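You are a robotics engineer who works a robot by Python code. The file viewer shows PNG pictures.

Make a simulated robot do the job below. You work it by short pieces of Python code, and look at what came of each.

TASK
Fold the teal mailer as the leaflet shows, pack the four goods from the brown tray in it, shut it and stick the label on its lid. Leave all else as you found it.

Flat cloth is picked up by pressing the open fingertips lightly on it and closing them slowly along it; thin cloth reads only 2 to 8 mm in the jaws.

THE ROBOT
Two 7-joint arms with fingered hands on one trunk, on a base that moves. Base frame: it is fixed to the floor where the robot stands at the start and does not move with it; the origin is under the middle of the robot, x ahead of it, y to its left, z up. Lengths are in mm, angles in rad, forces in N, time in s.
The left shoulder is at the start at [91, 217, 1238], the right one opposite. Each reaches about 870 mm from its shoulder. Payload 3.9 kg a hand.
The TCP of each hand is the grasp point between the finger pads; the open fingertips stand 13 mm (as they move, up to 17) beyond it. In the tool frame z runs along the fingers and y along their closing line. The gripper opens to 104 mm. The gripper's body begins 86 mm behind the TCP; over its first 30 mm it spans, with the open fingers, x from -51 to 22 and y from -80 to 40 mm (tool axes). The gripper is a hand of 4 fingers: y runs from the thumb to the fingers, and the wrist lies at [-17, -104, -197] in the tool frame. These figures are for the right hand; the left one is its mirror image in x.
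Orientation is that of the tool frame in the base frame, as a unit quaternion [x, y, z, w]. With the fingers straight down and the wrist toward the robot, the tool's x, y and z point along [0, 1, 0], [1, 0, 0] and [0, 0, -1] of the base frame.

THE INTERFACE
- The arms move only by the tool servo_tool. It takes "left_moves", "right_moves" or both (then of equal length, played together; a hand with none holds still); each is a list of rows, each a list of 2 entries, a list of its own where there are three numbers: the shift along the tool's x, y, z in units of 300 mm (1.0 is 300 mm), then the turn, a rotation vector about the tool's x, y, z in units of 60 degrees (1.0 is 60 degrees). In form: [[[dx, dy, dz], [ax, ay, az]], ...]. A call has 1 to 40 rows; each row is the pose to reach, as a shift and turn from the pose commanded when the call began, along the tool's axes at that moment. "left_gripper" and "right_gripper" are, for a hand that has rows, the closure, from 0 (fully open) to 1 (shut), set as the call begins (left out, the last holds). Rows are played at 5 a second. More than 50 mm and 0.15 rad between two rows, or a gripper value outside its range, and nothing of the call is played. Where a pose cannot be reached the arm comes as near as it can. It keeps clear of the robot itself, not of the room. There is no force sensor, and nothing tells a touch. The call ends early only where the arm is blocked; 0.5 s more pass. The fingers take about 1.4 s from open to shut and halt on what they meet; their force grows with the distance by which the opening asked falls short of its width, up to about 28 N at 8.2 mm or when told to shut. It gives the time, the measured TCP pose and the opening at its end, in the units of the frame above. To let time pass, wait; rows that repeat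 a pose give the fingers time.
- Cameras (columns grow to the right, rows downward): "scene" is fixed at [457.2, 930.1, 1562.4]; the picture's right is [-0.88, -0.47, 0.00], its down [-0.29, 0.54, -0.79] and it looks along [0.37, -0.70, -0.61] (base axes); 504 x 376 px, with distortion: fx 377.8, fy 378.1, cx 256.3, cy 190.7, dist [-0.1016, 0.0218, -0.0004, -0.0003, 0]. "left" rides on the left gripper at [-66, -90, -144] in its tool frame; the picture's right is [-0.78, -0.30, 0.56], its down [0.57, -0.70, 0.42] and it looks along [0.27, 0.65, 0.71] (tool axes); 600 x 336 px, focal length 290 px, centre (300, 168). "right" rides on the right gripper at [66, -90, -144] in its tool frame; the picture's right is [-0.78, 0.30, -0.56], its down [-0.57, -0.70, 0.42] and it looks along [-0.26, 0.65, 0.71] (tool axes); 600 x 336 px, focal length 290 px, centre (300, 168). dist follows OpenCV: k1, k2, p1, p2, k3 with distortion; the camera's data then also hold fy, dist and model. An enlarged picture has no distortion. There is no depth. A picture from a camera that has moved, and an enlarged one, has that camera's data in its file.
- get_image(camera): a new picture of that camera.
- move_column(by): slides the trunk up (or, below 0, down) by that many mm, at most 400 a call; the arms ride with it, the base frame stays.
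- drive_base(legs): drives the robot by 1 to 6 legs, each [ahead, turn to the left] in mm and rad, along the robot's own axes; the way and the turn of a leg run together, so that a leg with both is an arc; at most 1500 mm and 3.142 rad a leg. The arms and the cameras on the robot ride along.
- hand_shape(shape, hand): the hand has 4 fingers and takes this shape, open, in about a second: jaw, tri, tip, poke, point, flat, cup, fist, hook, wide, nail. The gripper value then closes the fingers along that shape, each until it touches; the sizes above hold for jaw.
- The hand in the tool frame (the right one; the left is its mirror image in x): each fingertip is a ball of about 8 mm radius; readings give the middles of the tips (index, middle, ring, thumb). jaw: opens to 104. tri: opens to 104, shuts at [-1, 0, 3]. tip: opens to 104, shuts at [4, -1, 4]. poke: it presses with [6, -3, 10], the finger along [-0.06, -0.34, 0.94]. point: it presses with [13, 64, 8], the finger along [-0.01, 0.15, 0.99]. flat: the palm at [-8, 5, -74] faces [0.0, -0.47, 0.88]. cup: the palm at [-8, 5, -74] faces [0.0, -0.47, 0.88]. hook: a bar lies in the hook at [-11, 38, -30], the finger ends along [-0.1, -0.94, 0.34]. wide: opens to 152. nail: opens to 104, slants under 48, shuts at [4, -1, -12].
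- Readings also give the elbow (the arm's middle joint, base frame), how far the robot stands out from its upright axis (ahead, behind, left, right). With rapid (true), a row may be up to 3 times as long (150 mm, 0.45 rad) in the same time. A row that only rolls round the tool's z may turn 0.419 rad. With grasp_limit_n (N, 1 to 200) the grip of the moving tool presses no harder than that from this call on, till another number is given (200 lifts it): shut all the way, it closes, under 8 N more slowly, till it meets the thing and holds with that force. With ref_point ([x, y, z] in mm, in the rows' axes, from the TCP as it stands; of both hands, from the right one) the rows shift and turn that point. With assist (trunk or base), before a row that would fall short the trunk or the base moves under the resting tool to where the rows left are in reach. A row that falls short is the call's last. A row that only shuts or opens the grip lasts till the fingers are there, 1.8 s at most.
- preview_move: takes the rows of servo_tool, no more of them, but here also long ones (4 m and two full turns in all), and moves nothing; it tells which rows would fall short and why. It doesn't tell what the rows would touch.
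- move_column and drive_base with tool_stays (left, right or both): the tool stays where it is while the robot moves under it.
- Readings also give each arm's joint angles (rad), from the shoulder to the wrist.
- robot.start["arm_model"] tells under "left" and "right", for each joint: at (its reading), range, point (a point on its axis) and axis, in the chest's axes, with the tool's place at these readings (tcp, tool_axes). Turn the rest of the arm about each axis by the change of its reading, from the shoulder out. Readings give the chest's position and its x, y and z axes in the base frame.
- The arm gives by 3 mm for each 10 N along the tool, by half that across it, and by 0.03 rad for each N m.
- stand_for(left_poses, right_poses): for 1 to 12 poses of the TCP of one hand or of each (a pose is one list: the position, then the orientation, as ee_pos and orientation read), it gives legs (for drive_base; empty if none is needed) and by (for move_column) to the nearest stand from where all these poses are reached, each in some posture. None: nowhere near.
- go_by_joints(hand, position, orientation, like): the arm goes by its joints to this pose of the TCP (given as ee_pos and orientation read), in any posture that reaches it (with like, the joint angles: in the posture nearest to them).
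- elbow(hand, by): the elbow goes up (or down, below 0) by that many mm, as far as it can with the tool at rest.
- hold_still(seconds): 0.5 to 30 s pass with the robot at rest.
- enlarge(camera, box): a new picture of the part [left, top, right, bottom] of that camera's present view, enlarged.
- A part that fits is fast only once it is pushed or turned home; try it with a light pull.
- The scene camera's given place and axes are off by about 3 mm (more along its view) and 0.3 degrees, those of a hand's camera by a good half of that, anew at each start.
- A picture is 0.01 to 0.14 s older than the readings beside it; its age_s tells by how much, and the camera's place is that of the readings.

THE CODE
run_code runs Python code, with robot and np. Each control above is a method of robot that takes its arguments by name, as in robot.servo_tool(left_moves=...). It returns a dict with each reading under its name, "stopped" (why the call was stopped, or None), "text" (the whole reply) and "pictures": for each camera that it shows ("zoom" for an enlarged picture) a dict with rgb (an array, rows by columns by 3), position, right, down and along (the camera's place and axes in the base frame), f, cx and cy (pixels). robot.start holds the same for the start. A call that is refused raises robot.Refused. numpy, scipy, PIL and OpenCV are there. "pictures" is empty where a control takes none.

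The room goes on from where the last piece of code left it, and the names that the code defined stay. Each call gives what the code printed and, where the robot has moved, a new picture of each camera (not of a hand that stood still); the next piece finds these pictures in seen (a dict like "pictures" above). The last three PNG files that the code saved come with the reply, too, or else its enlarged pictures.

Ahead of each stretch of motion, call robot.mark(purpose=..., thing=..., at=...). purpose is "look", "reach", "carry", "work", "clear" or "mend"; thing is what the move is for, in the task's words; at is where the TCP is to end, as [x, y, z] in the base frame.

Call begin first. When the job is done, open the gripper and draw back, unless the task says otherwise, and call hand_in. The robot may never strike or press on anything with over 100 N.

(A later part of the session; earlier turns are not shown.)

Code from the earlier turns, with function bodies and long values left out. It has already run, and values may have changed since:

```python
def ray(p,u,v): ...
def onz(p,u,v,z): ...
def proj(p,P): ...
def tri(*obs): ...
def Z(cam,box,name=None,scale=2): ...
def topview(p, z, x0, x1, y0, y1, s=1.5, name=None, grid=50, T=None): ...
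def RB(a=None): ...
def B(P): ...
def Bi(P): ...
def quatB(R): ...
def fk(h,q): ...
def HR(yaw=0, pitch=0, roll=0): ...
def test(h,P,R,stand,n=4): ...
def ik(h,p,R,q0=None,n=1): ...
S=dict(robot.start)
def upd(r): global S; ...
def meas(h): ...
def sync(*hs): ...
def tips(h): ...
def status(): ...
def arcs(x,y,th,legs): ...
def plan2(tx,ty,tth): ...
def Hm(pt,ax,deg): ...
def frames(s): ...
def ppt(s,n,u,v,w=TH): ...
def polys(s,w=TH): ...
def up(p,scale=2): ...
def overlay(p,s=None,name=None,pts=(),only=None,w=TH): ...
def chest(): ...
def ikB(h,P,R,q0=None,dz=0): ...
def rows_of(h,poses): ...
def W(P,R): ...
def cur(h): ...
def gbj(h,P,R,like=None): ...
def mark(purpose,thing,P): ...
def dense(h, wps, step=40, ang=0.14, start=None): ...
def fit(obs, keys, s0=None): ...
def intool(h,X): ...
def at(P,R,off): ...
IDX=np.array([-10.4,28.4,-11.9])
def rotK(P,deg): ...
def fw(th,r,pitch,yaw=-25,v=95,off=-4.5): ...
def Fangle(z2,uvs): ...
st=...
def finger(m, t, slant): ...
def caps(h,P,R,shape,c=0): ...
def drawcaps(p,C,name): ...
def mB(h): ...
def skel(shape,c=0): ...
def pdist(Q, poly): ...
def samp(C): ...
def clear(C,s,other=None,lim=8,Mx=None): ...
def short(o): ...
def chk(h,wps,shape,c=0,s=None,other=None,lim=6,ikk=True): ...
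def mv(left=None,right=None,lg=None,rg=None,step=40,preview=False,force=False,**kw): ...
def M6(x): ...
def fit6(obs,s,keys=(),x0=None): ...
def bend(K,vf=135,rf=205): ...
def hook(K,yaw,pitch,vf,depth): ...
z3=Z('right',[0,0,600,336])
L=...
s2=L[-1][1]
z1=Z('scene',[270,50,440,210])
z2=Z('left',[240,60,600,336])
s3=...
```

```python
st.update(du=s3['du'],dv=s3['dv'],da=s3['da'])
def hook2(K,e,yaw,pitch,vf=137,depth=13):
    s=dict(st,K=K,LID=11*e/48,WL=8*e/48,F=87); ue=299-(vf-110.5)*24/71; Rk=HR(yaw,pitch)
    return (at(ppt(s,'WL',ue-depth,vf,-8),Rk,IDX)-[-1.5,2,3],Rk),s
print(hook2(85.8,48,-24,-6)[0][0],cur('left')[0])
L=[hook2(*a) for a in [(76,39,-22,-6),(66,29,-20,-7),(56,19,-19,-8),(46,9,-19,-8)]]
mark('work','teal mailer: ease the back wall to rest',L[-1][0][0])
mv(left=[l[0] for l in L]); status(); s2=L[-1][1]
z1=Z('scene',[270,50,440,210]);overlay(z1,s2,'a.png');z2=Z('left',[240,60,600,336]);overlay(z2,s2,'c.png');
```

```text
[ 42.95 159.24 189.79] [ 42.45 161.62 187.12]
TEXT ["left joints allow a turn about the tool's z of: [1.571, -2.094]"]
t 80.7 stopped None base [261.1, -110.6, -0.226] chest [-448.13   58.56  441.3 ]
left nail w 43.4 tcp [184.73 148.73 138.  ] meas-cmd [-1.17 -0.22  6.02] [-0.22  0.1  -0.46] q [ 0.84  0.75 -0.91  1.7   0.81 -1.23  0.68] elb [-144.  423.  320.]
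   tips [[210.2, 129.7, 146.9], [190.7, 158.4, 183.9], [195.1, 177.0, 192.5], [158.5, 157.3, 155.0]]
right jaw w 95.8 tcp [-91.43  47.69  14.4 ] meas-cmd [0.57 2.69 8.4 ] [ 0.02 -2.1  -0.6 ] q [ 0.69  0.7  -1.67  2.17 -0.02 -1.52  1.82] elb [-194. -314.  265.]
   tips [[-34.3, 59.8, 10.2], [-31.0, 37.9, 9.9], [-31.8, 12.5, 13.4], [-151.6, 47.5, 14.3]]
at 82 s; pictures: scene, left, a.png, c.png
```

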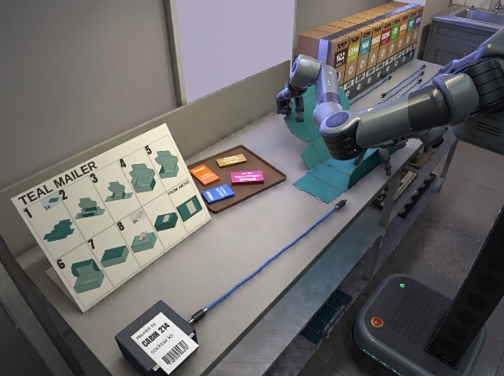

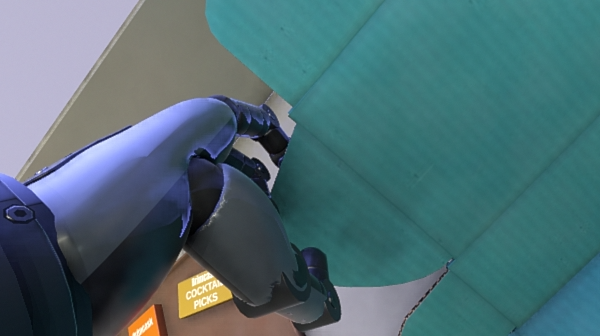

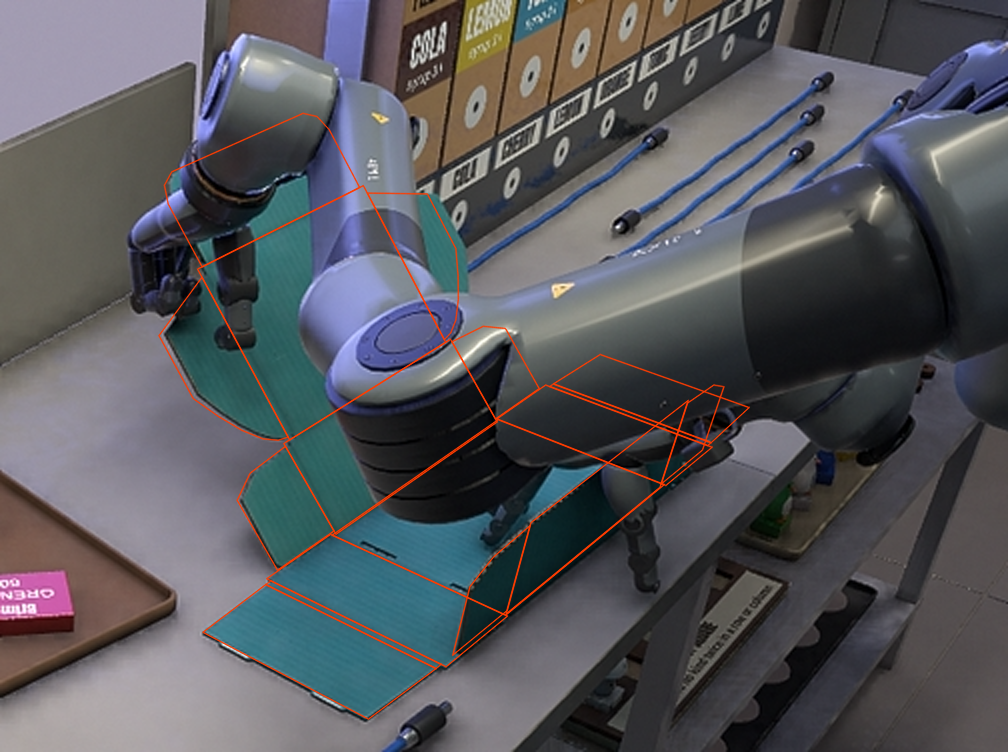

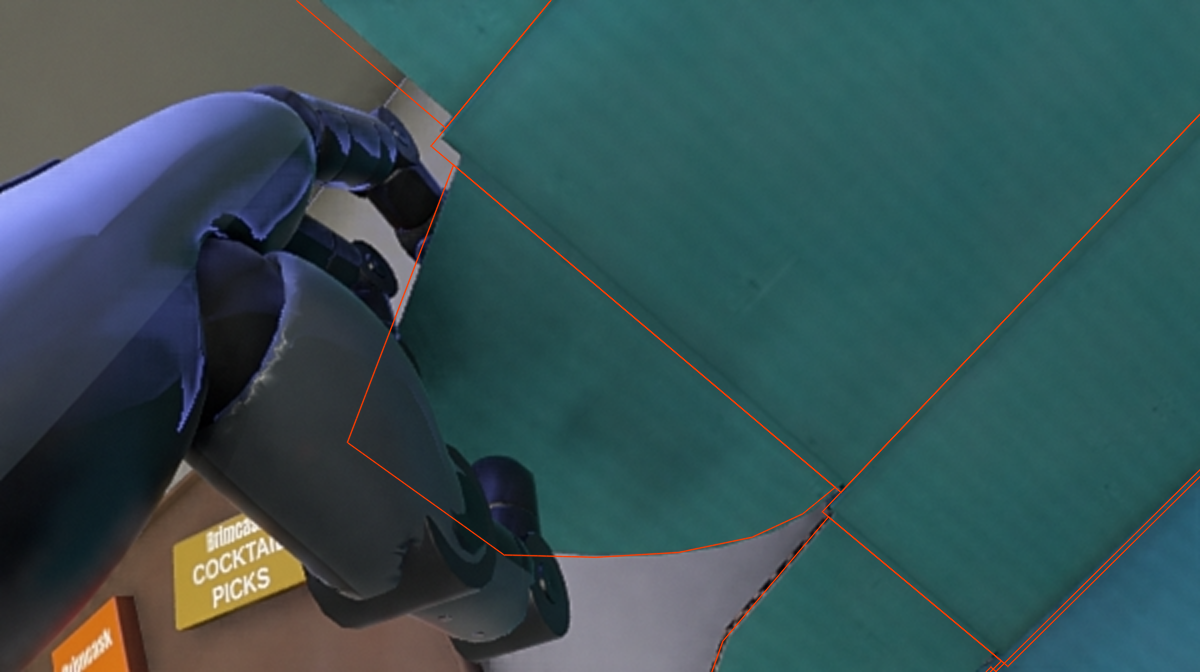

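```python
r=robot.get_image(camera='left'); print(list(r.keys()))
def inblank(P,R=None):
    M=frames(st)['base']; return (M[:3,:3]@np.array(P,float)+M[:3,3]), (None if R is None else M[:3,:3]@R)
HP,HRr=inblank([-20,-222,14],HR(88,0))
print(HP)
ss=[dict(st,K=k,LID=11,WL=8,F=87) for k in (100,120,138)]
chk('right',[(HP,HRr)]*3,'jaw',0.15,ss,lim=12)
L=[hook2(*a) for a in [(56,19,-19,-8),(70,33,-21,-6),(84,47,-24,-6),(96,48,-28,-8),(108,48,-33,-10),(118,48,-38,-12),(128,48,-42,-14),(138,48,-45,-16)]]
chk('left',[l[0] for l in L],'nail',0,[l[1] for l in L])
Rw=[([-92,45,60],HR(1,-3)),([-90,30,105],HR(8,0)),([-60,-110,115],HR(45,0)),(HP+[0,0,90],HRr),(HP,HRr)]
chk('right',Rw,'jaw',0.1,s2)
```

```text
['stopped', 'text', 'taken', 'pictures']
[ -48.28 -214.98   14.  ]
0 [ -48. -215.   14.] ik0.0 q[1.0, 1.5, -1.9, 1.8, -0.5, 0.6, 1.2] f12|SR:-0.4 f02|SR:0.5 t2|IR:1.3 f12|table:2.5 f02|table:3.4 f22|SR:3.6 t2|table:4.2 f22|table:6.5
1 [ -48. -215.   14.] ik0.0 q[1.0, 1.5, -1.9, 1.8, -0.5, 0.6, 1.2] f12|SR:-0.4 f02|SR:0.5 t2|IR:1.3 f12|table:2.5 f02|table:3.4 f22|SR:3.6 t2|table:4.2 f22|table:6.5
2 [ -48. -215.   14.] ik0.0 q[1.0, 1.5, -1.9, 1.8, -0.5, 0.6, 1.2] f21|KR:-0.7 f12|SR:-0.4 f02|SR:0.5 f20|KR:1.2 t2|IR:1.3 f12|table:2.5 f02|table:3.4 f22|SR:3.6 t2|table:4.2 f00|WR:4.4 f22|table:6.5 f22|KR:10.0
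0 [155. 151. 158.] ik0.0 q[0.8, 0.8, -0.9, 1.9, 0.8, -1.3, 0.7] f11|WL:-0.9 f12|WL:2.6 f02|WL:3.1
1 [105. 155. 181.] ik0.0 q[0.7, 0.9, -0.8, 2.1, 0.8, -1.3, 0.8] f11|WL:0.8 f12|WL:2.4 f02|WL:2.5
2 [ 50. 159. 190.] ik0.0 q[0.6, 1.0, -0.8, 2.3, 0.8, -1.4, 0.8] f02|WL:1.7 f11|WL:4.0 f12|WL:5.5
3 [  9. 163. 187.] ik0.0 q[0.6, 1.1, -0.8, 2.4, 0.8, -1.4, 0.8] f02|WL:1.2
4 [-29. 167. 176.] ik0.0 q[0.4, 1.0, -0.7, 2.5, 0.8, -1.4, 0.7] f02|WL:0.6
5 [-58. 170. 161.] ik0.0 q[0.1, 0.6, -0.5, 2.5, 0.5, -1.8, 0.3] f02|WL:0.1
6 [-84. 173. 140.] ik0.0 q[-0.1, 0.4, -0.5, 2.5, 0.4, -1.8, 0.0] f02|WL:-0.4
7 [-106.  175.  116.] ik0.0 q[-0.2, 0.4, -0.5, 2.5, 0.3, -1.8, -0.0] f02|WL:-0.9 f01|WL:4.9
0 [-92  45  60] ik0.0 q[0.7, 0.7, -1.6, 2.3, 0.1, -1.6, 1.8] 
1 [-90  30 105] ik0.0 q[0.7, 0.9, -1.6, 2.5, 0.1, -1.6, 1.6] 
2 [ -60 -110  115] ik0.0 q[1.2, 1.7, -2.0, 2.5, 0.3, -0.4, 1.0] 
3 [ -48. -215.  104.] ik0.0 q[1.6, 1.6, -2.3, 1.9, -0.5, 0.6, 1.2] 
4 [ -48. -215.   14.] ik0.0 q[1.3, 1.5, -2.2, 1.8, -0.3, 0.5, 1.0] f12|SR:-0.4 f02|SR:0.5 t2|IR:1.4 f12|table:2.5 f02|table:3.4 f22|SR:3.6 t2|table:4.3
at 84 s; pictures: none, as the robot has not moved
```

```python
HP,HRr=inblank([-27,-227,14],HR(88,-1))
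mark('reach','teal mailer: hold the right side panel down',HP)
mv(right=[([-92,46,35],HR(1,-3),2)],rg=0.15)
pl=cur('left'); ml=mB('left')
upd(robot.move_column(by=70,tool_stays='left')); sync(); print(mB('left')[0]-ml[0]); status()
Rw=[([-80,-20,110],HR(18,0),2),([-60,-130,112],HR(55,0),4),(HP+[0,0,75],HRr,4),(HP+[0,0,14],HRr,2),(HP+[0,0,-5],HRr,2)]
mv(right=Rw); status()
z1=Z('scene',[270,50,440,210]);overlay(z1,s2,'a.png');z2=Z('left',[240,60,600,336]);overlay(z2,s2,'c.png');z3=Z('right',[0,0,600,336]);overlay(z3,s2,'b.png');
```

```text
[ 1.5 -0.8 -0.5]
t 87.9 stopped None base [261.1, -110.6, -0.226] chest [-446.31   57.22  506.9 ]
left nail w 43.7 tcp [185.5  148.48 134.4 ] meas-cmd [0. 0. 0.] [0. 0. 0.] q [ 0.78  0.69 -0.98  1.58  0.72 -1.09  0.67] elb [-151.  417.  363.]
   tips [[210.9, 129.5, 143.3], [191.5, 158.1, 180.3], [195.8, 176.8, 188.9], [159.3, 157.1, 151.4]]
right jaw w 89.0 tcp [-92.29  47.92 106.1 ] meas-cmd [0. 0. 0.] [0. 0. 0.] q [ 0.72  0.72 -1.63  2.25  0.06 -1.56  1.79] elb [-186. -315.  339.]
   tips [[-41.1, 60.9, 99.9], [-40.7, 37.5, 99.0], [-39.6, 14.3, 102.7], [-145.7, 47.6, 105.7]]
t 91.4 stopped None base [261.1, -110.6, -0.226] chest [-448.94   57.57  507.5 ]
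left nail w 43.7 tcp [183.79 149.75 135.1 ] meas-cmd [-1.7   1.27  0.7 ] [-0.09 -0.08  0.  ] q [ 0.78  0.69 -0.98  1.59  0.72 -1.09  0.68] elb [-150.  413.  360.]
   tips [[209.2, 130.7, 144.1], [190.2, 158.8, 180.2], [194.1, 178.1, 189.5], [157.5, 158.4, 152.1]]
right jaw w 87.1 tcp [ -55.64 -218.93   13.3 ] meas-cmd [-0.12  0.68  4.3 ] [ 0.68 -0.56  0.27] q [ 1.14  1.3  -2.22  1.69 -0.    0.44  0.7 ] elb [-214. -417.  503.]
   tips [[-63.7, -166.5, 9.5], [-40.2, -168.7, 9.8], [-17.3, -169.5, 13.1], [-60.3, -272.0, 10.2]]
at 91 s; pictures: scene, right, a.png, c.png, b.png
```

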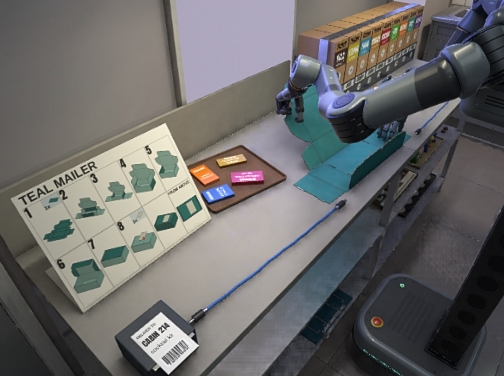

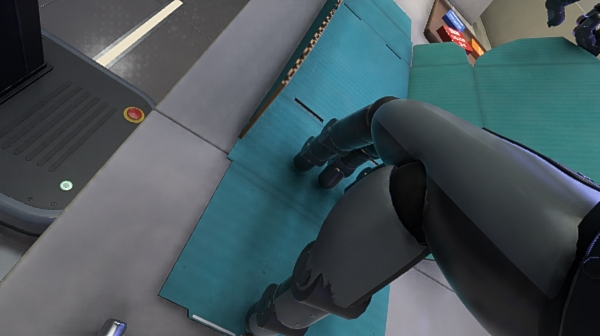

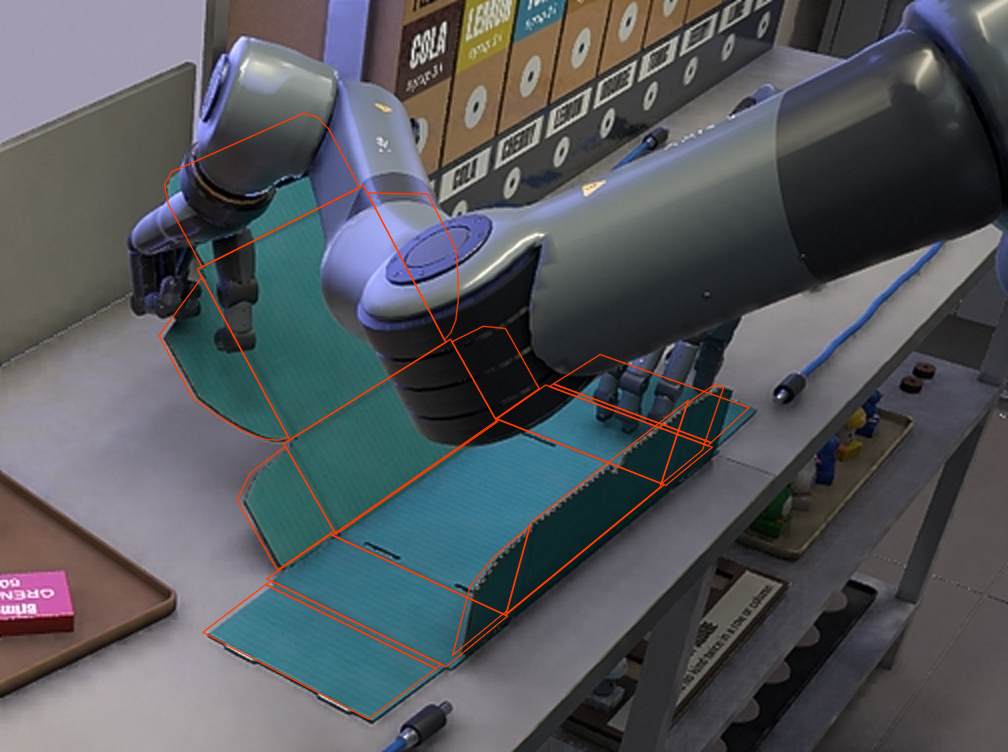

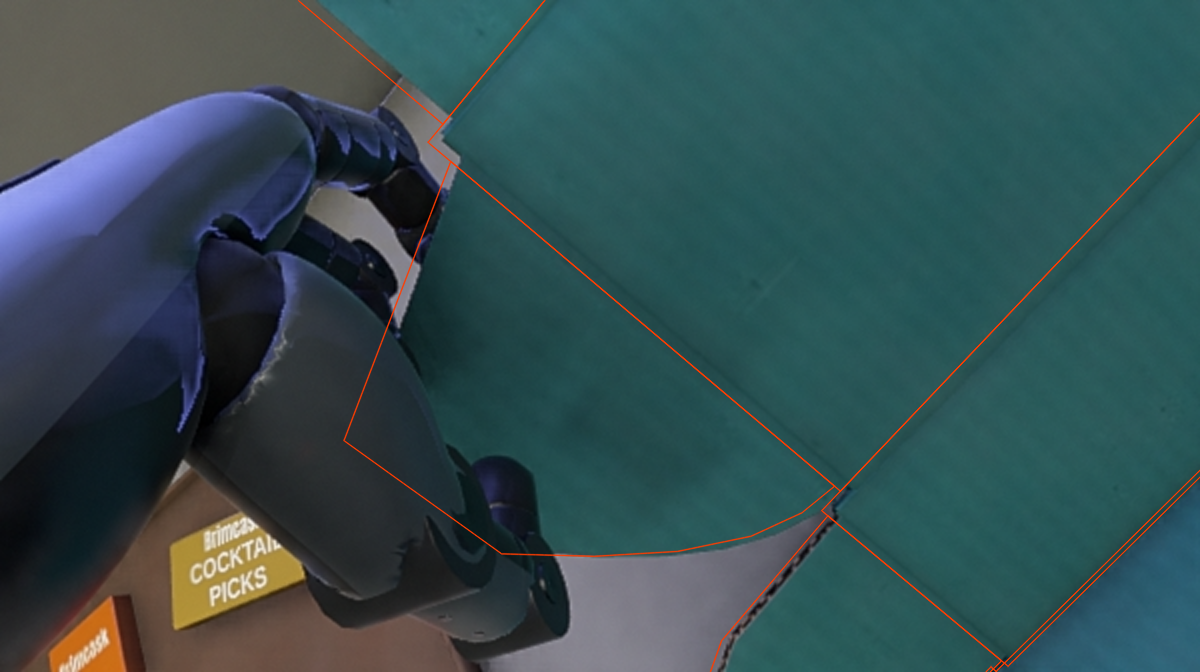

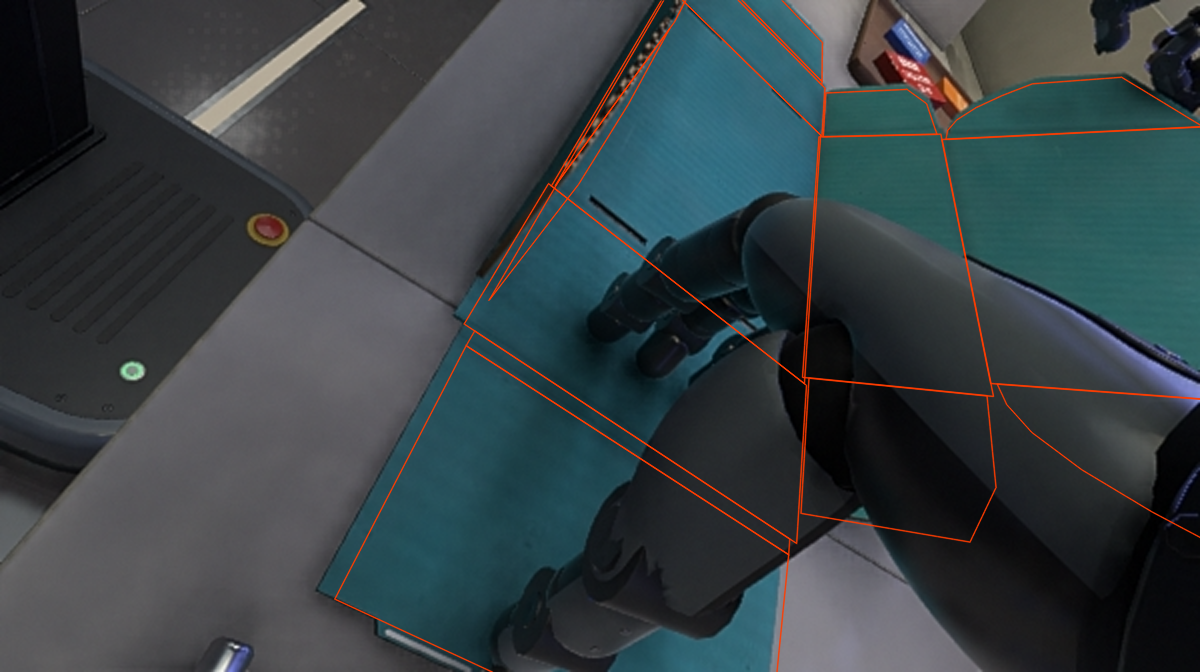

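```python
st.update(du=-19.5,dv=5.5,da=-3.2)
def hook2(K,e,yaw,pitch,vf=137,depth=13):
    s=dict(st,K=K,LID=11*e/48,WL=8*e/48,F=87); ue=299-(vf-110.5)*24/71; Rk=HR(yaw,pitch)
    return (at(ppt(s,'WL',ue-depth,vf,-7.5),Rk,IDX)-[-1,1,0],Rk),s
L=[hook2(*a) for a in [(56,19,-19,-8),(66,29,-20,-7),(76,39,-22,-6),(86,48,-24,-6),(96,48,-28,-6),(106,48,-32,-6),(115,48,-36,-6)]]
L2=[hook2(*a) for a in [(123,48,-40,-6,136,14),(131,48,-43,-6,135,15),(138,48,-45,-6,135,15)]]
chk('left',[l[0] for l in L+L2],'nail',0,[l[1] for l in L+L2])
mv(left=[l[0] for l in L+L2],preview=True)
mark('work','teal mailer: bend the back wall past upright',L[-1][0][0])
mv(left=[l[0] for l in L],right=[(HP+[0,0,-8],HRr)]); status(); s2=L[-1][1]
z1=Z('scene',[290,70,440,210]);overlay(z1,s2,'a.png');z2=Z('left',[240,60,600,336]);overlay(z2,s2,'c.png');z3=Z('right',[0,0,600,336]);overlay(z3,s2,'b.png');
```

```text
0 [152. 151. 161.] ik0.0 q[0.7, 0.8, -1.0, 1.8, 0.7, -1.2, 0.7] f02|WL:0.7 f11|WL:2.6 f12|WL:6.0
1 [116. 153. 179.] ik0.0 q[0.7, 0.9, -0.9, 2.0, 0.7, -1.2, 0.8] f02|WL:0.9 f11|WL:3.4 f12|WL:5.7
2 [ 78. 157. 190.] ik0.0 q[0.6, 0.9, -0.9, 2.1, 0.6, -1.2, 0.8] f02|WL:1.0 f11|WL:5.2
3 [ 39. 160. 193.] ik0.0 q[0.5, 1.0, -0.9, 2.3, 0.6, -1.2, 0.8] f02|WL:1.1
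4 [  6. 163. 189.] ik0.0 q[0.5, 1.1, -0.9, 2.4, 0.6, -1.2, 0.8] f02|WL:1.1
5 [-26. 166. 179.] ik0.0 q[0.4, 1.1, -0.9, 2.4, 0.6, -1.1, 0.8] f02|WL:1.2
6 [-52. 169. 166.] ik0.0 q[0.3, 1.2, -0.9, 2.5, 0.5, -1.1, 0.7] f02|WL:1.1
7 [-73. 171. 150.] ik0.0 q[0.3, 1.2, -1.0, 2.5, 0.5, -1.0, 0.7] f02|WL:1.1
8 [-92. 172. 131.] ik0.0 q[0.2, 1.2, -1.0, 2.5, 0.4, -1.0, 0.6] f02|WL:1.1
9 [-106.  173.  112.] ik0.0 q[0.2, 1.2, -1.0, 2.5, 0.3, -0.9, 0.6] f02|WL:1.0
11 rows every row is in reach
TEXT ["left joints allow a turn about the tool's z of: [4.014, -1.047]"]
t 93.4 stopped None base [261.2, -110.6, -0.226] chest [-448.94   57.57  511.1 ]
left nail w 42.5 tcp [-55.13 168.9  167.9 ] meas-cmd [-2.85 -0.46  2.07] [ 0.24 -0.11  0.47] q [ 0.29  1.18 -0.94  2.48  0.49 -1.1   0.74] elb [-292.  532.  387.]
   tips [[-37.3, 143.6, 176.3], [-47.9, 176.3, 213.1], [-39.2, 193.9, 222.6], [-78.5, 184.6, 184.0]]
right jaw w 89.7 tcp [ -54.66 -216.36   12.9 ] meas-cmd [0.87 3.25 6.9 ] [ 1.62 -0.85  0.16] q [ 1.1   1.3  -2.19  1.67  0.02  0.45  0.67] elb [-216. -415.  501.]
   tips [[-62.6, -163.9, 10.0], [-39.8, -163.9, 9.3], [-16.2, -167.0, 13.6], [-59.4, -269.4, 8.9]]
at 93 s; pictures: scene, left, a.png, c.png, b.png
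```

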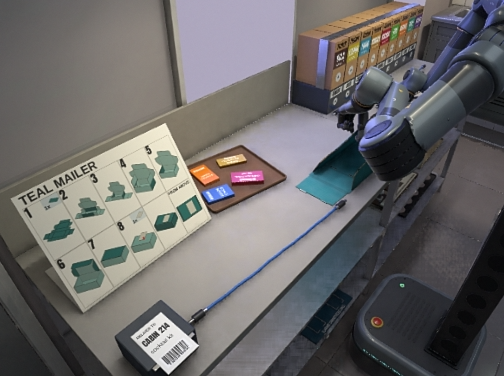

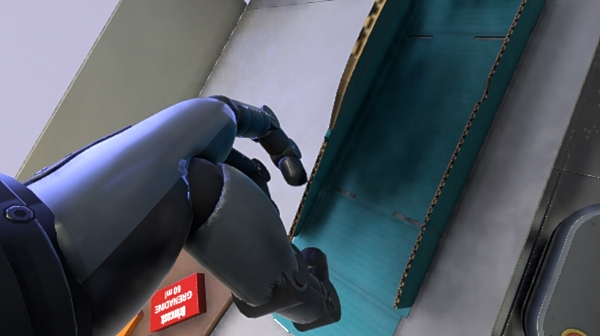

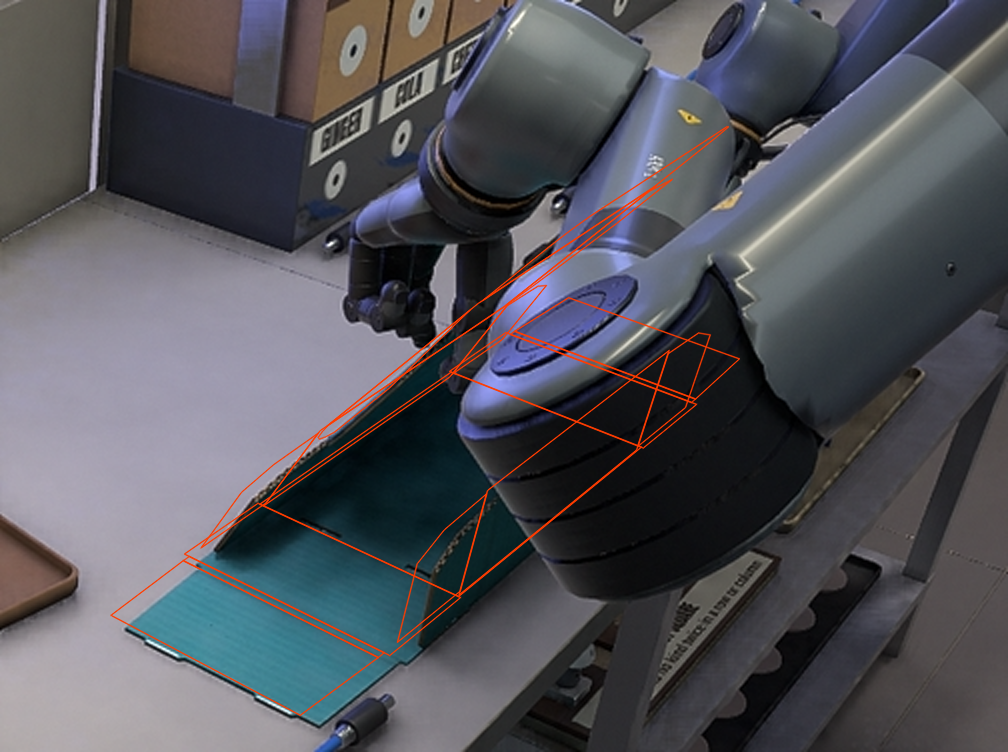

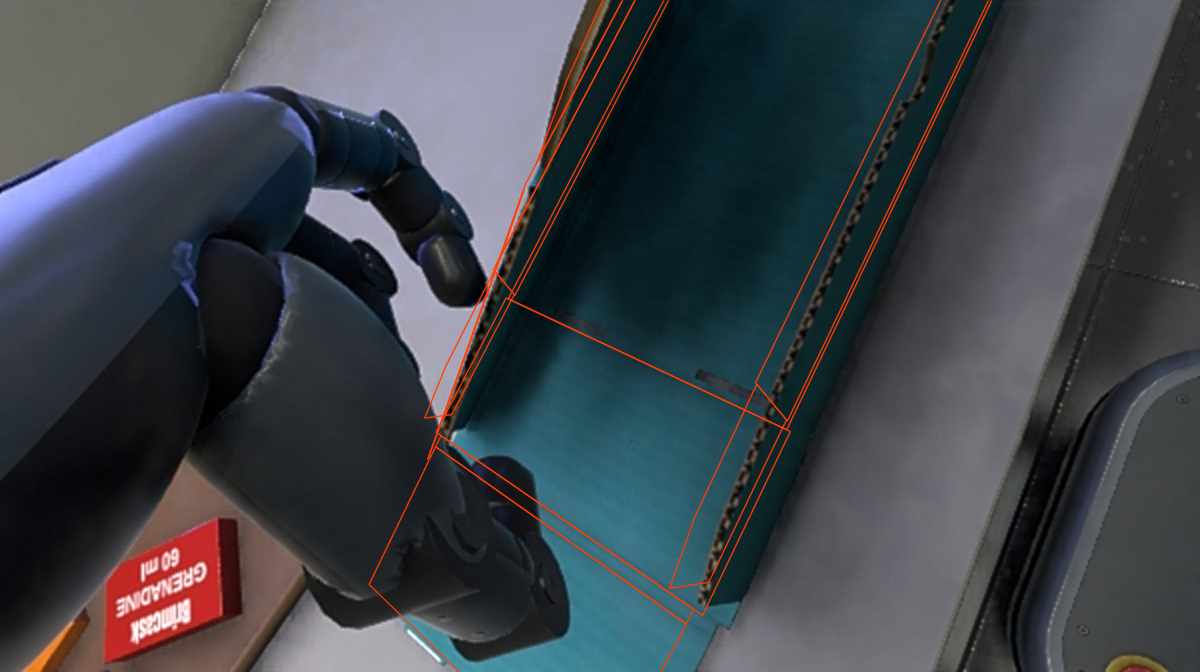

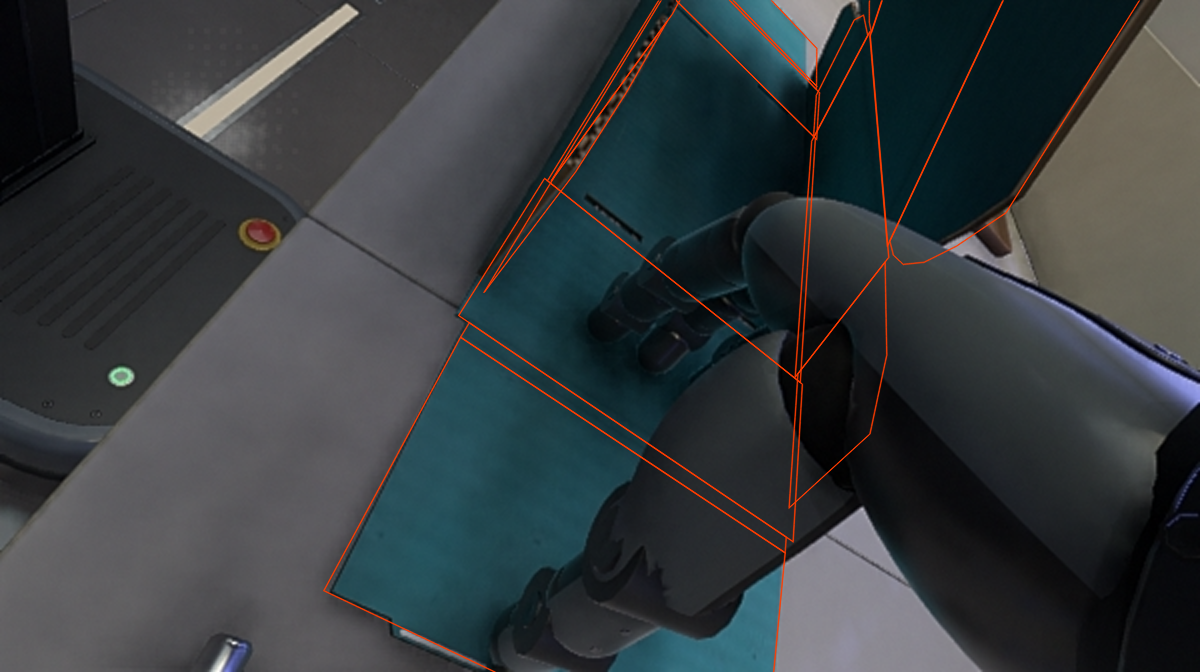

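```python
s3=fit([(z1,(318,724),'IL',(-71,287.5)),(z1,(125,628),'IL',(71,287.5)),(z3,(331,591),'IR',(-71,-287.5)),(z1,(215,549),'KL',(81,190.5,0)),(z1,(251,500),'KL',(140,190.5,1.5)),(z2,(704,600),'FL',(-140,190.5,1.5)),(z2,(532,188),'LID',(306,110.5,1.5)),(z2,(698,374),'base',(-24.5,116.5)),(z3,(857,5),'KL',(140,190.5,1.5))],['du','dv','da','K','LID','F'],s2)
print(np.linalg.inv(frames(s3)['WL'])@np.r_[tips('left')[0],1])
```

```text
{'du': -25.9, 'dv': 6.8, 'da': -1.7, 'K': 112.7, 'LID': 13.0, 'F': 88.4} res [1.7 1.2 1.4 3.7 2.9 1.9 1.3 0.9 5.7]
[274.26 134.94 -10.92   1.  ]
at 93 s; pictures: none, as the robot has not moved
```

```python
st.update(du=s3['du'],dv=s3['dv'],da=s3['da'])
def hook2(K,e,yaw,pitch,vf=135,depth=16):
    s=dict(st,K=K,LID=13*e/48,WL=8*e/48,F=88); ue=299-(vf-110.5)*24/71; Rk=HR(yaw,pitch)
    return (at(ppt(s,'WL',ue-depth,vf,-9.5),Rk,IDX)-[-2.5,0,2],Rk),s
print(hook2(112.7,48,-36,-6)[0][0],cur('left')[0])
L2=[hook2(*a) for a in [(120,48,-40,-6),(127,48,-43,-6),(133,48,-45,-6),(139,48,-46,-6)]]
chk('left',[l[0] for l in L2],'nail',0,[l[1] for l in L2],caps('right',*mB('right'),'jaw',.15))
chk('right',[mB('right')],'jaw',0.15,L2[-1][1])
mark('work','teal mailer: bend the back wall past upright',L2[-1][0][0])
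mv(left=[l[0] for l in L2],right=[(HP+[0,0,-10],HR(84,-1))]); status(); s2=L2[-1][1]
z1=Z('scene',[290,110,420,215]);overlay(z1,s2,'a.png');z2=Z('left',[240,60,600,336]);overlay(z2,s2,'c.png');z3=Z('right',[0,0,600,336]);overlay(z3,s2,'b.png');
```

```text
[-54.17 169.28 164.92] [-52.27 169.35 165.83]
0 [-74. 171. 152.] ik0.0 q[0.2, 1.2, -1.0, 2.5, 0.5, -1.0, 0.7] f02|WL:2.9
1 [-91. 172. 136.] ik0.0 q[0.2, 1.2, -1.0, 2.5, 0.4, -1.0, 0.6] f02|WL:2.6
2 [-105.  173.  122.] ik0.0 q[0.2, 1.2, -1.0, 2.5, 0.4, -0.9, 0.6] f02|WL:2.3
3 [-117.  174.  105.] ik0.0 q[0.1, 1.2, -1.1, 2.5, 0.3, -0.9, 0.6] f02|WL:2.0
0 [ -55. -216.   13.] ik0.0 q[1.1, 1.3, -2.2, 1.7, 0.0, 0.4, 0.7] f12|SR:-0.7 t2|IR:-0.4 f02|SR:-0.2 f21|KR:1.1 f12|table:2.2 t2|table:2.5 f02|table:2.7 f22|SR:3.5 f20|KR:3.7 f00|WR:5.3
TEXT ["left joints allow a turn about the tool's z of: [4.887, -2.094]"]
t 94.7 stopped None base [261.1, -110.6, -0.226] chest [-450.99   58.05  511.9 ]
left nail w 43.8 tcp [-119.37  172.31  108.8 ] meas-cmd [-2.44 -1.65  3.39] [-0.15 -0.02  0.33] q [ 0.12  1.22 -1.07  2.47  0.28 -0.9   0.62] elb [-329.  540.  391.]
   tips [[-105.6, 143.7, 118.1], [-110.9, 178.6, 154.0], [-99.1, 194.5, 163.3], [-139.6, 192.0, 124.8]]
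right jaw w 90.5 tcp [ -54.53 -216.03   12.3 ] meas-cmd [1.   3.58 8.3 ] [ 1.72 -0.75  0.5 ] q [ 1.09  1.3  -2.18  1.67  0.02  0.44  0.67] elb [-216. -412.  498.]
   tips [[-61.9, -163.4, 9.5], [-38.2, -164.6, 9.7], [-15.5, -167.2, 13.1], [-59.9, -269.0, 8.2]]
at 95 s; pictures: scene, left, a.png, c.png, b.png
```

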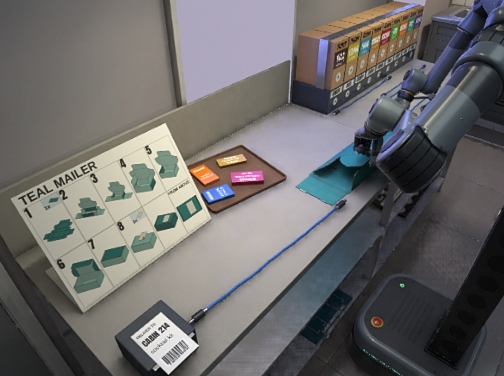

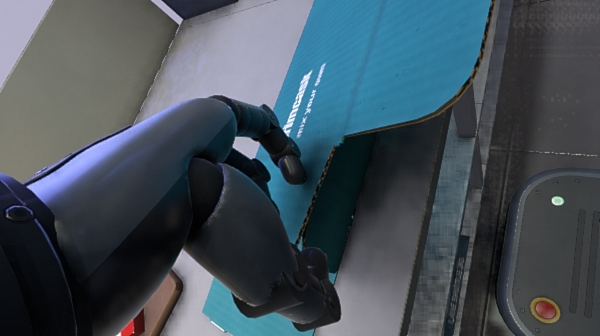

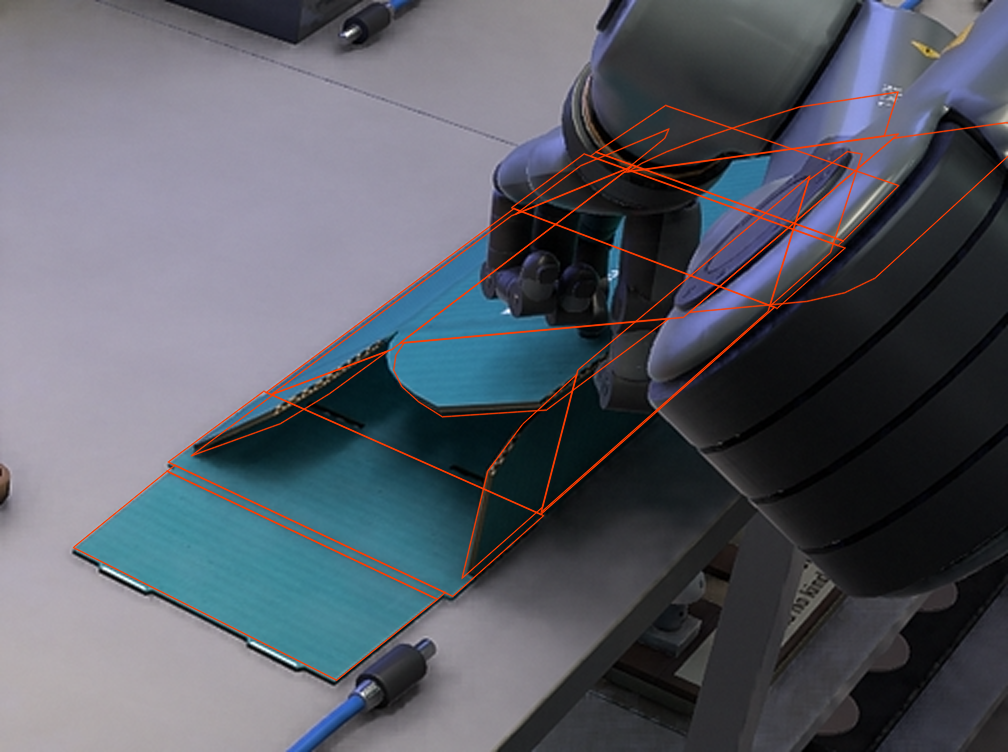

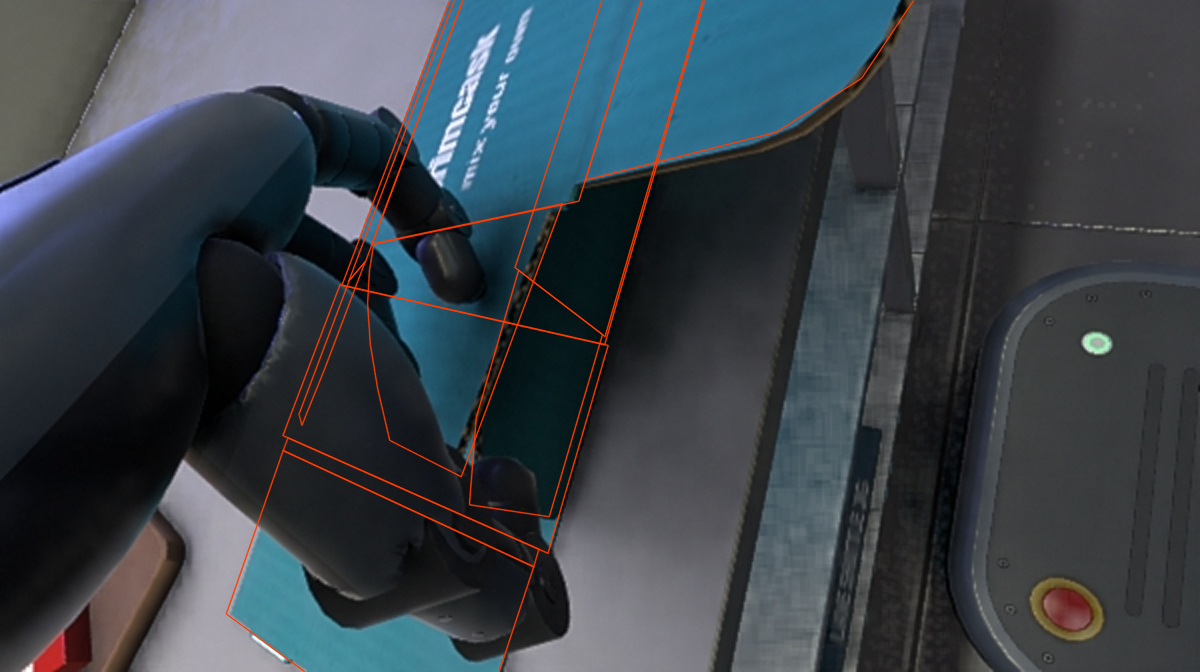

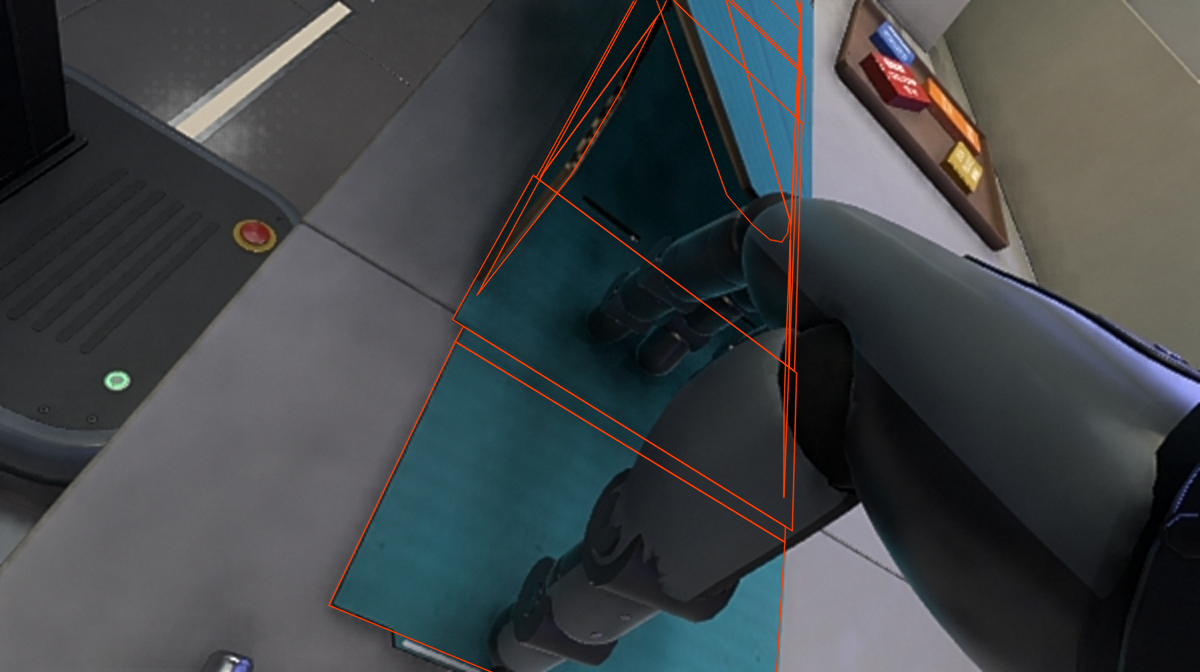

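```python
s3=fit([(z1,(334,680),'IL',(-71,287.5)),(z1,(72,549),'IL',(71,287.5)),(z3,(331,605),'IR',(-71,-287.5)),(z1,(277,408),'KL',(140,190.5,1.5)),(z1,(392,337),'K',(157.5,118,1.5)),(z1,(439,408),'WL',(222,181.5,0)),(z1,(541,404),'WL',(275,181.5,0)),(z2,(578,186),'T',(306,105,0))],['du','dv','da','K','LID','WL'],s2)
st.update(du=s3['du'],dv=s3['dv'],da=s3['da'])
L2=[hook2(*a) for a in [(129,40,-44,-6),(120,31,-40,-6),(111,22,-36,-6),(102,13,-32,-6),(93,4,-28,-6),(84,0,-25,-6),(78,0,-24,-6)]]
mark('clear','teal mailer: let the back wall spring back',L2[-1][0][0])
mv(left=[l[0] for l in L2]); status(); s2=dict(st,K=86,LID=0,WL=0,F=88)
z1=Z('scene',[270,50,440,210]);overlay(z1,s2,'a.png');z2=Z('left',[240,60,600,336]);overlay(z2,s2,'c.png');z3=Z('right',[0,0,600,336]);overlay(z3,s2,'b.png');
```

```text
{'du': -26.2, 'dv': 6.8, 'da': -1.7, 'K': 135.5, 'LID': 19.2, 'WL': 7.9} res [1.2 1.  0.8 2.7 3.1 1.4 0.6 1.7]
TEXT ["left joints allow a turn about the tool's z of: [3.665, -1.222]"]
t 96.5 stopped None base [261.1, -110.6, -0.226] chest [-449.27   57.2   509.1 ]
left nail w 43.0 tcp [ 84.66 158.98 183.9 ] meas-cmd [-1.36 -0.45  1.67] [-0.13  0.23  0.06] q [ 0.61  0.94 -0.92  2.08  0.67 -1.19  0.78] elb [-204.  478.  374.]
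   tips [[107.4, 138.0, 193.7], [90.5, 168.0, 229.0], [95.5, 187.1, 238.4], [58.7, 169.8, 200.0]]
right jaw w 87.6 tcp [ -54.32 -215.58   12.4 ] meas-cmd [1.21 4.04 8.4 ] [ 1.13 -0.44  0.61] q [ 1.12  1.29 -2.2   1.68  0.01  0.43  0.69] elb [-213. -415.  497.]
   tips [[-60.4, -166.2, 8.0], [-38.1, -164.0, 9.7], [-15.3, -166.6, 12.4], [-58.9, -264.2, 8.0]]
at 96 s; pictures: scene, right, left, a.png, c.png, b.png
```

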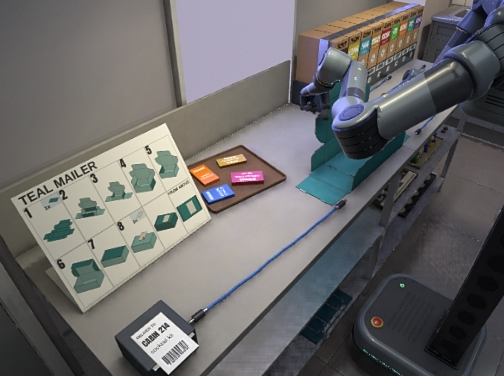

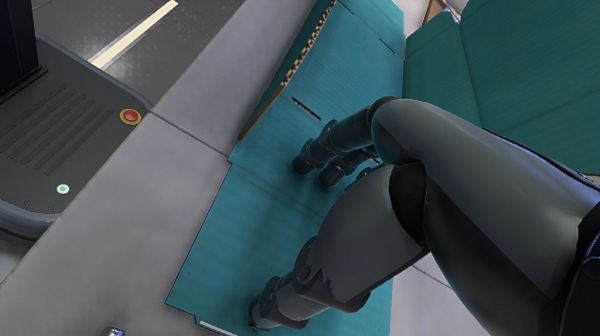

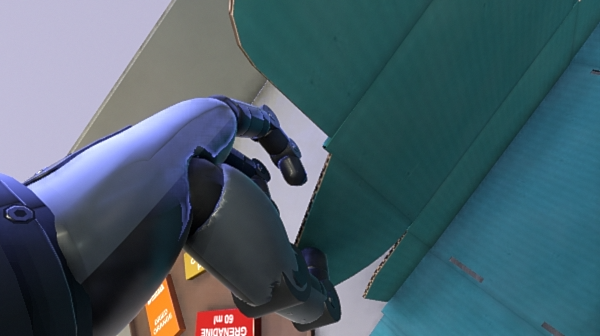

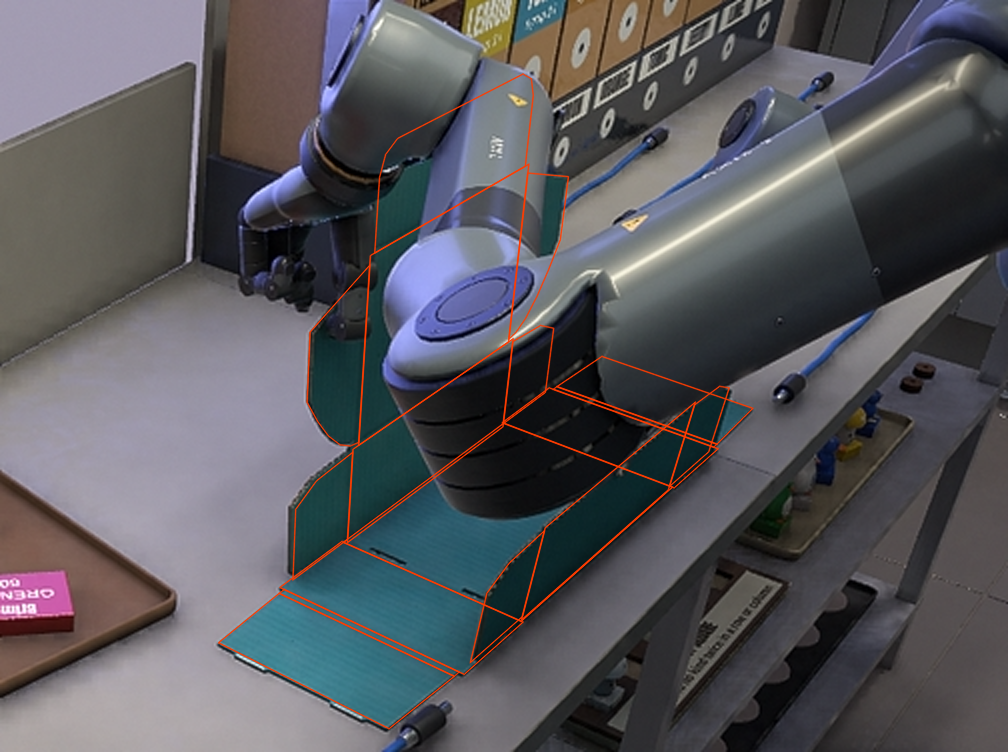

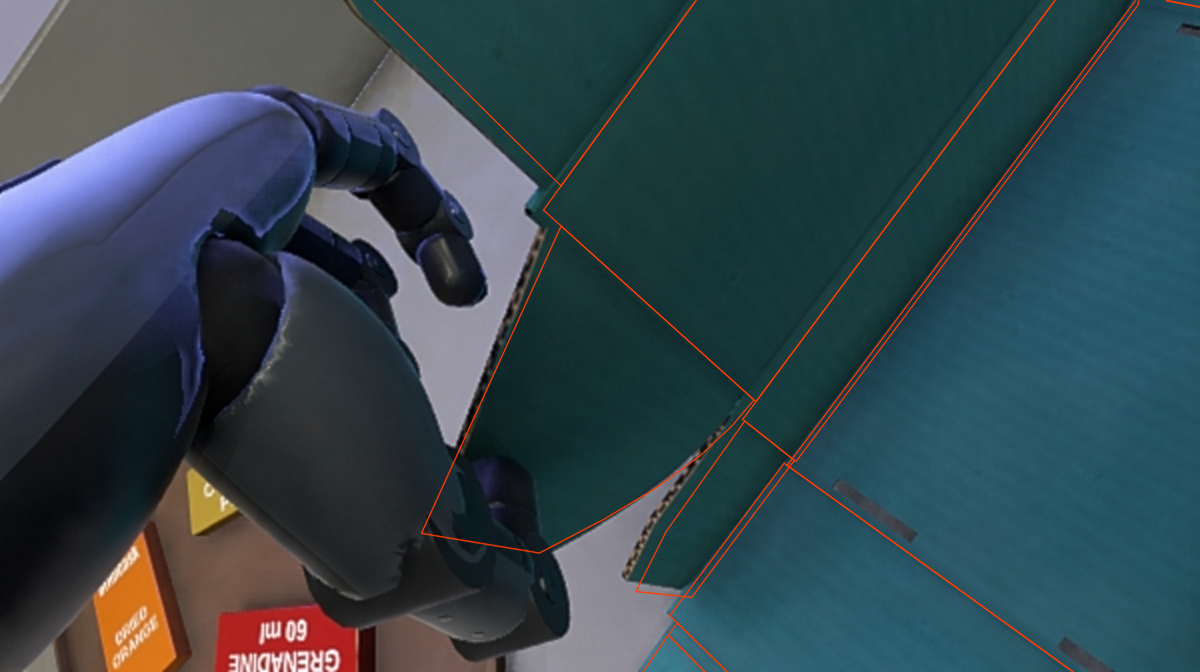

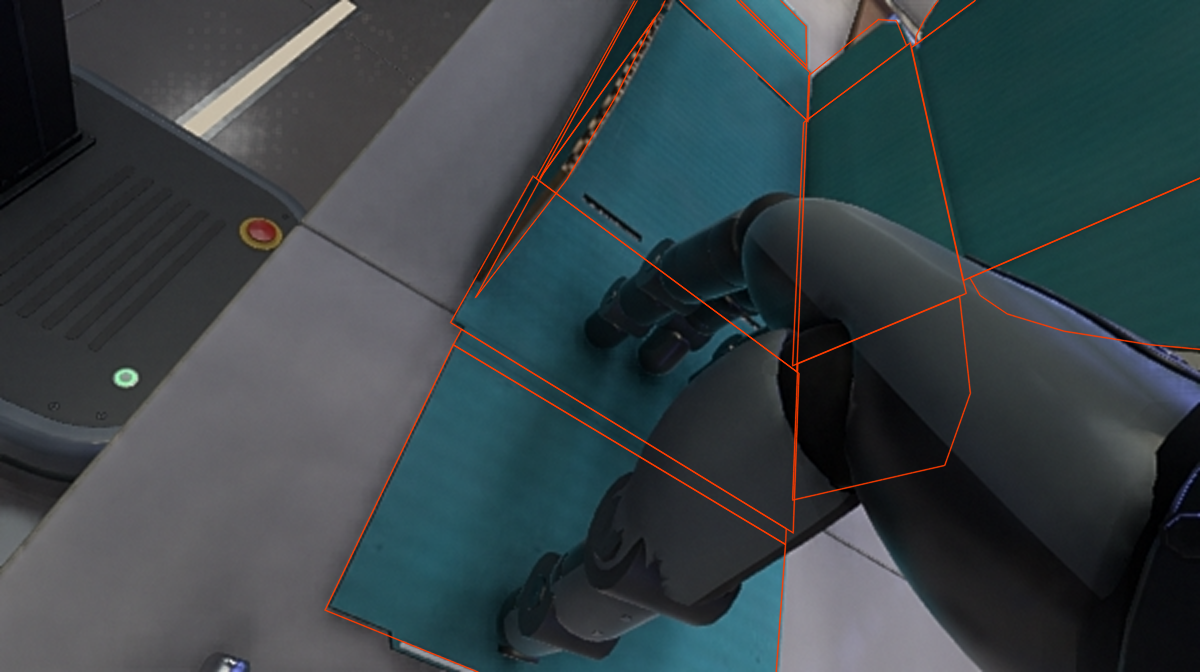

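```python
st.update(K=85,LID=0,WL=0,F=88)
HP,HRr=inblank([-4,-60,14],HR(88,-1))
Lw=[([76,175,190],HR(-26,-5),1),([68,235,190],HR(-32,-3),2),([-60,250,130],HR(-40,5),4),([-135,235,95],HR(-42,10),3)]
chk('left',Lw,'nail')
Rw=[(cur('right')[0]+[0,0,22],HR(85,-1),2),(HP+[0,0,14],HRr,5),(HP+[0,0,-9],HRr,3)]
chk('right',Rw,'jaw',.15)
mark('reach','teal mailer: front left ear, right hand on the base',Lw[-1][0])
mv(left=Lw,right=Rw)
upd(robot.hand_shape(shape='point',hand='left')); status(); print(S['left_fingertips'])
C=caps('left',*mB('left'),'nail')
z1=Z('scene',[310,130,410,215],'a.png');z2=Z('left',[0,0,600,336],'c.png');z3=Z('right',[0,0,400,225],'b.png')
```

```text
0 [ 76 175 190] ik0.0 q[0.6, 1.0, -0.9, 2.1, 0.7, -1.1, 0.7] 
1 [ 68 235 190] ik0.0 q[0.4, 1.2, -0.8, 2.2, 0.9, -0.9, 0.5] 
2 [-60 250 130] ik0.0 q[-0.2, 1.4, -0.6, 2.4, 0.4, -0.5, 0.5] 
3 [-135  235   95] ik0.0 q[-0.6, 1.2, -0.5, 2.4, 0.1, -0.4, 0.4] 
0 [ -56. -220.   26.] ik0.0 q[1.2, 1.3, -2.3, 1.7, -0.0, 0.4, 0.7] 
1 [-32. -53.  28.] ik0.0 q[1.3, 1.0, -2.2, 1.8, 0.1, 0.2, 0.9] 
2 [-32. -53.   5.] ik0.0 q[1.2, 0.9, -2.2, 1.7, 0.1, 0.2, 0.9] f02|base:-8.4 f12|base:-7.5 f12|table:-7.4 t2|base:-6.8 f02|table:-6.5 f22|base:-6.3 t2|table:-3.9 f22|table:-3.4 t2|SR:-0.2 f11|base:4.7 f01|base:5.6
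TEXT ["left joints allow a turn about the tool's z of: [0.349, -1.571]"]
t 100.6 stopped None base [261.1, -110.6, -0.226] chest [-450.22   57.81  509.3 ]
left point w 0.0 tcp [-136.65  234.77   96.  ] meas-cmd [-1.65 -0.23  1.  ] [0.19 0.1  0.14] q [-0.59  1.25 -0.58  2.39 -0.02 -0.34  0.6 ] elb [-459.  545.  421.]
   tips [[-95.7, 180.3, 109.1], [-140.7, 253.7, 147.9], [-130.4, 270.0, 148.9], [-130.1, 200.6, 127.1]]
right jaw w 88.8 tcp [-31.7 -52.   12.6] meas-cmd [0.21 1.09 7.6 ] [ 1.75 -0.93  0.16] q [ 1.2   0.97 -2.15  1.72  0.01  0.18  0.92] elb [-145. -349.  472.]
   tips [[-40.4, 0.1, 8.9], [-17.7, -1.6, 9.0], [5.4, -1.8, 13.9], [-34.6, -104.7, 8.7]]
[[-13.2, 68.1, -1.5], [11.5, -6.6, -53.8], [30.5, -9.6, -55.3], [-21.0, 32.6, -26.0]]
at 101 s; pictures: scene, right, left, a.png, c.png, b.png
```

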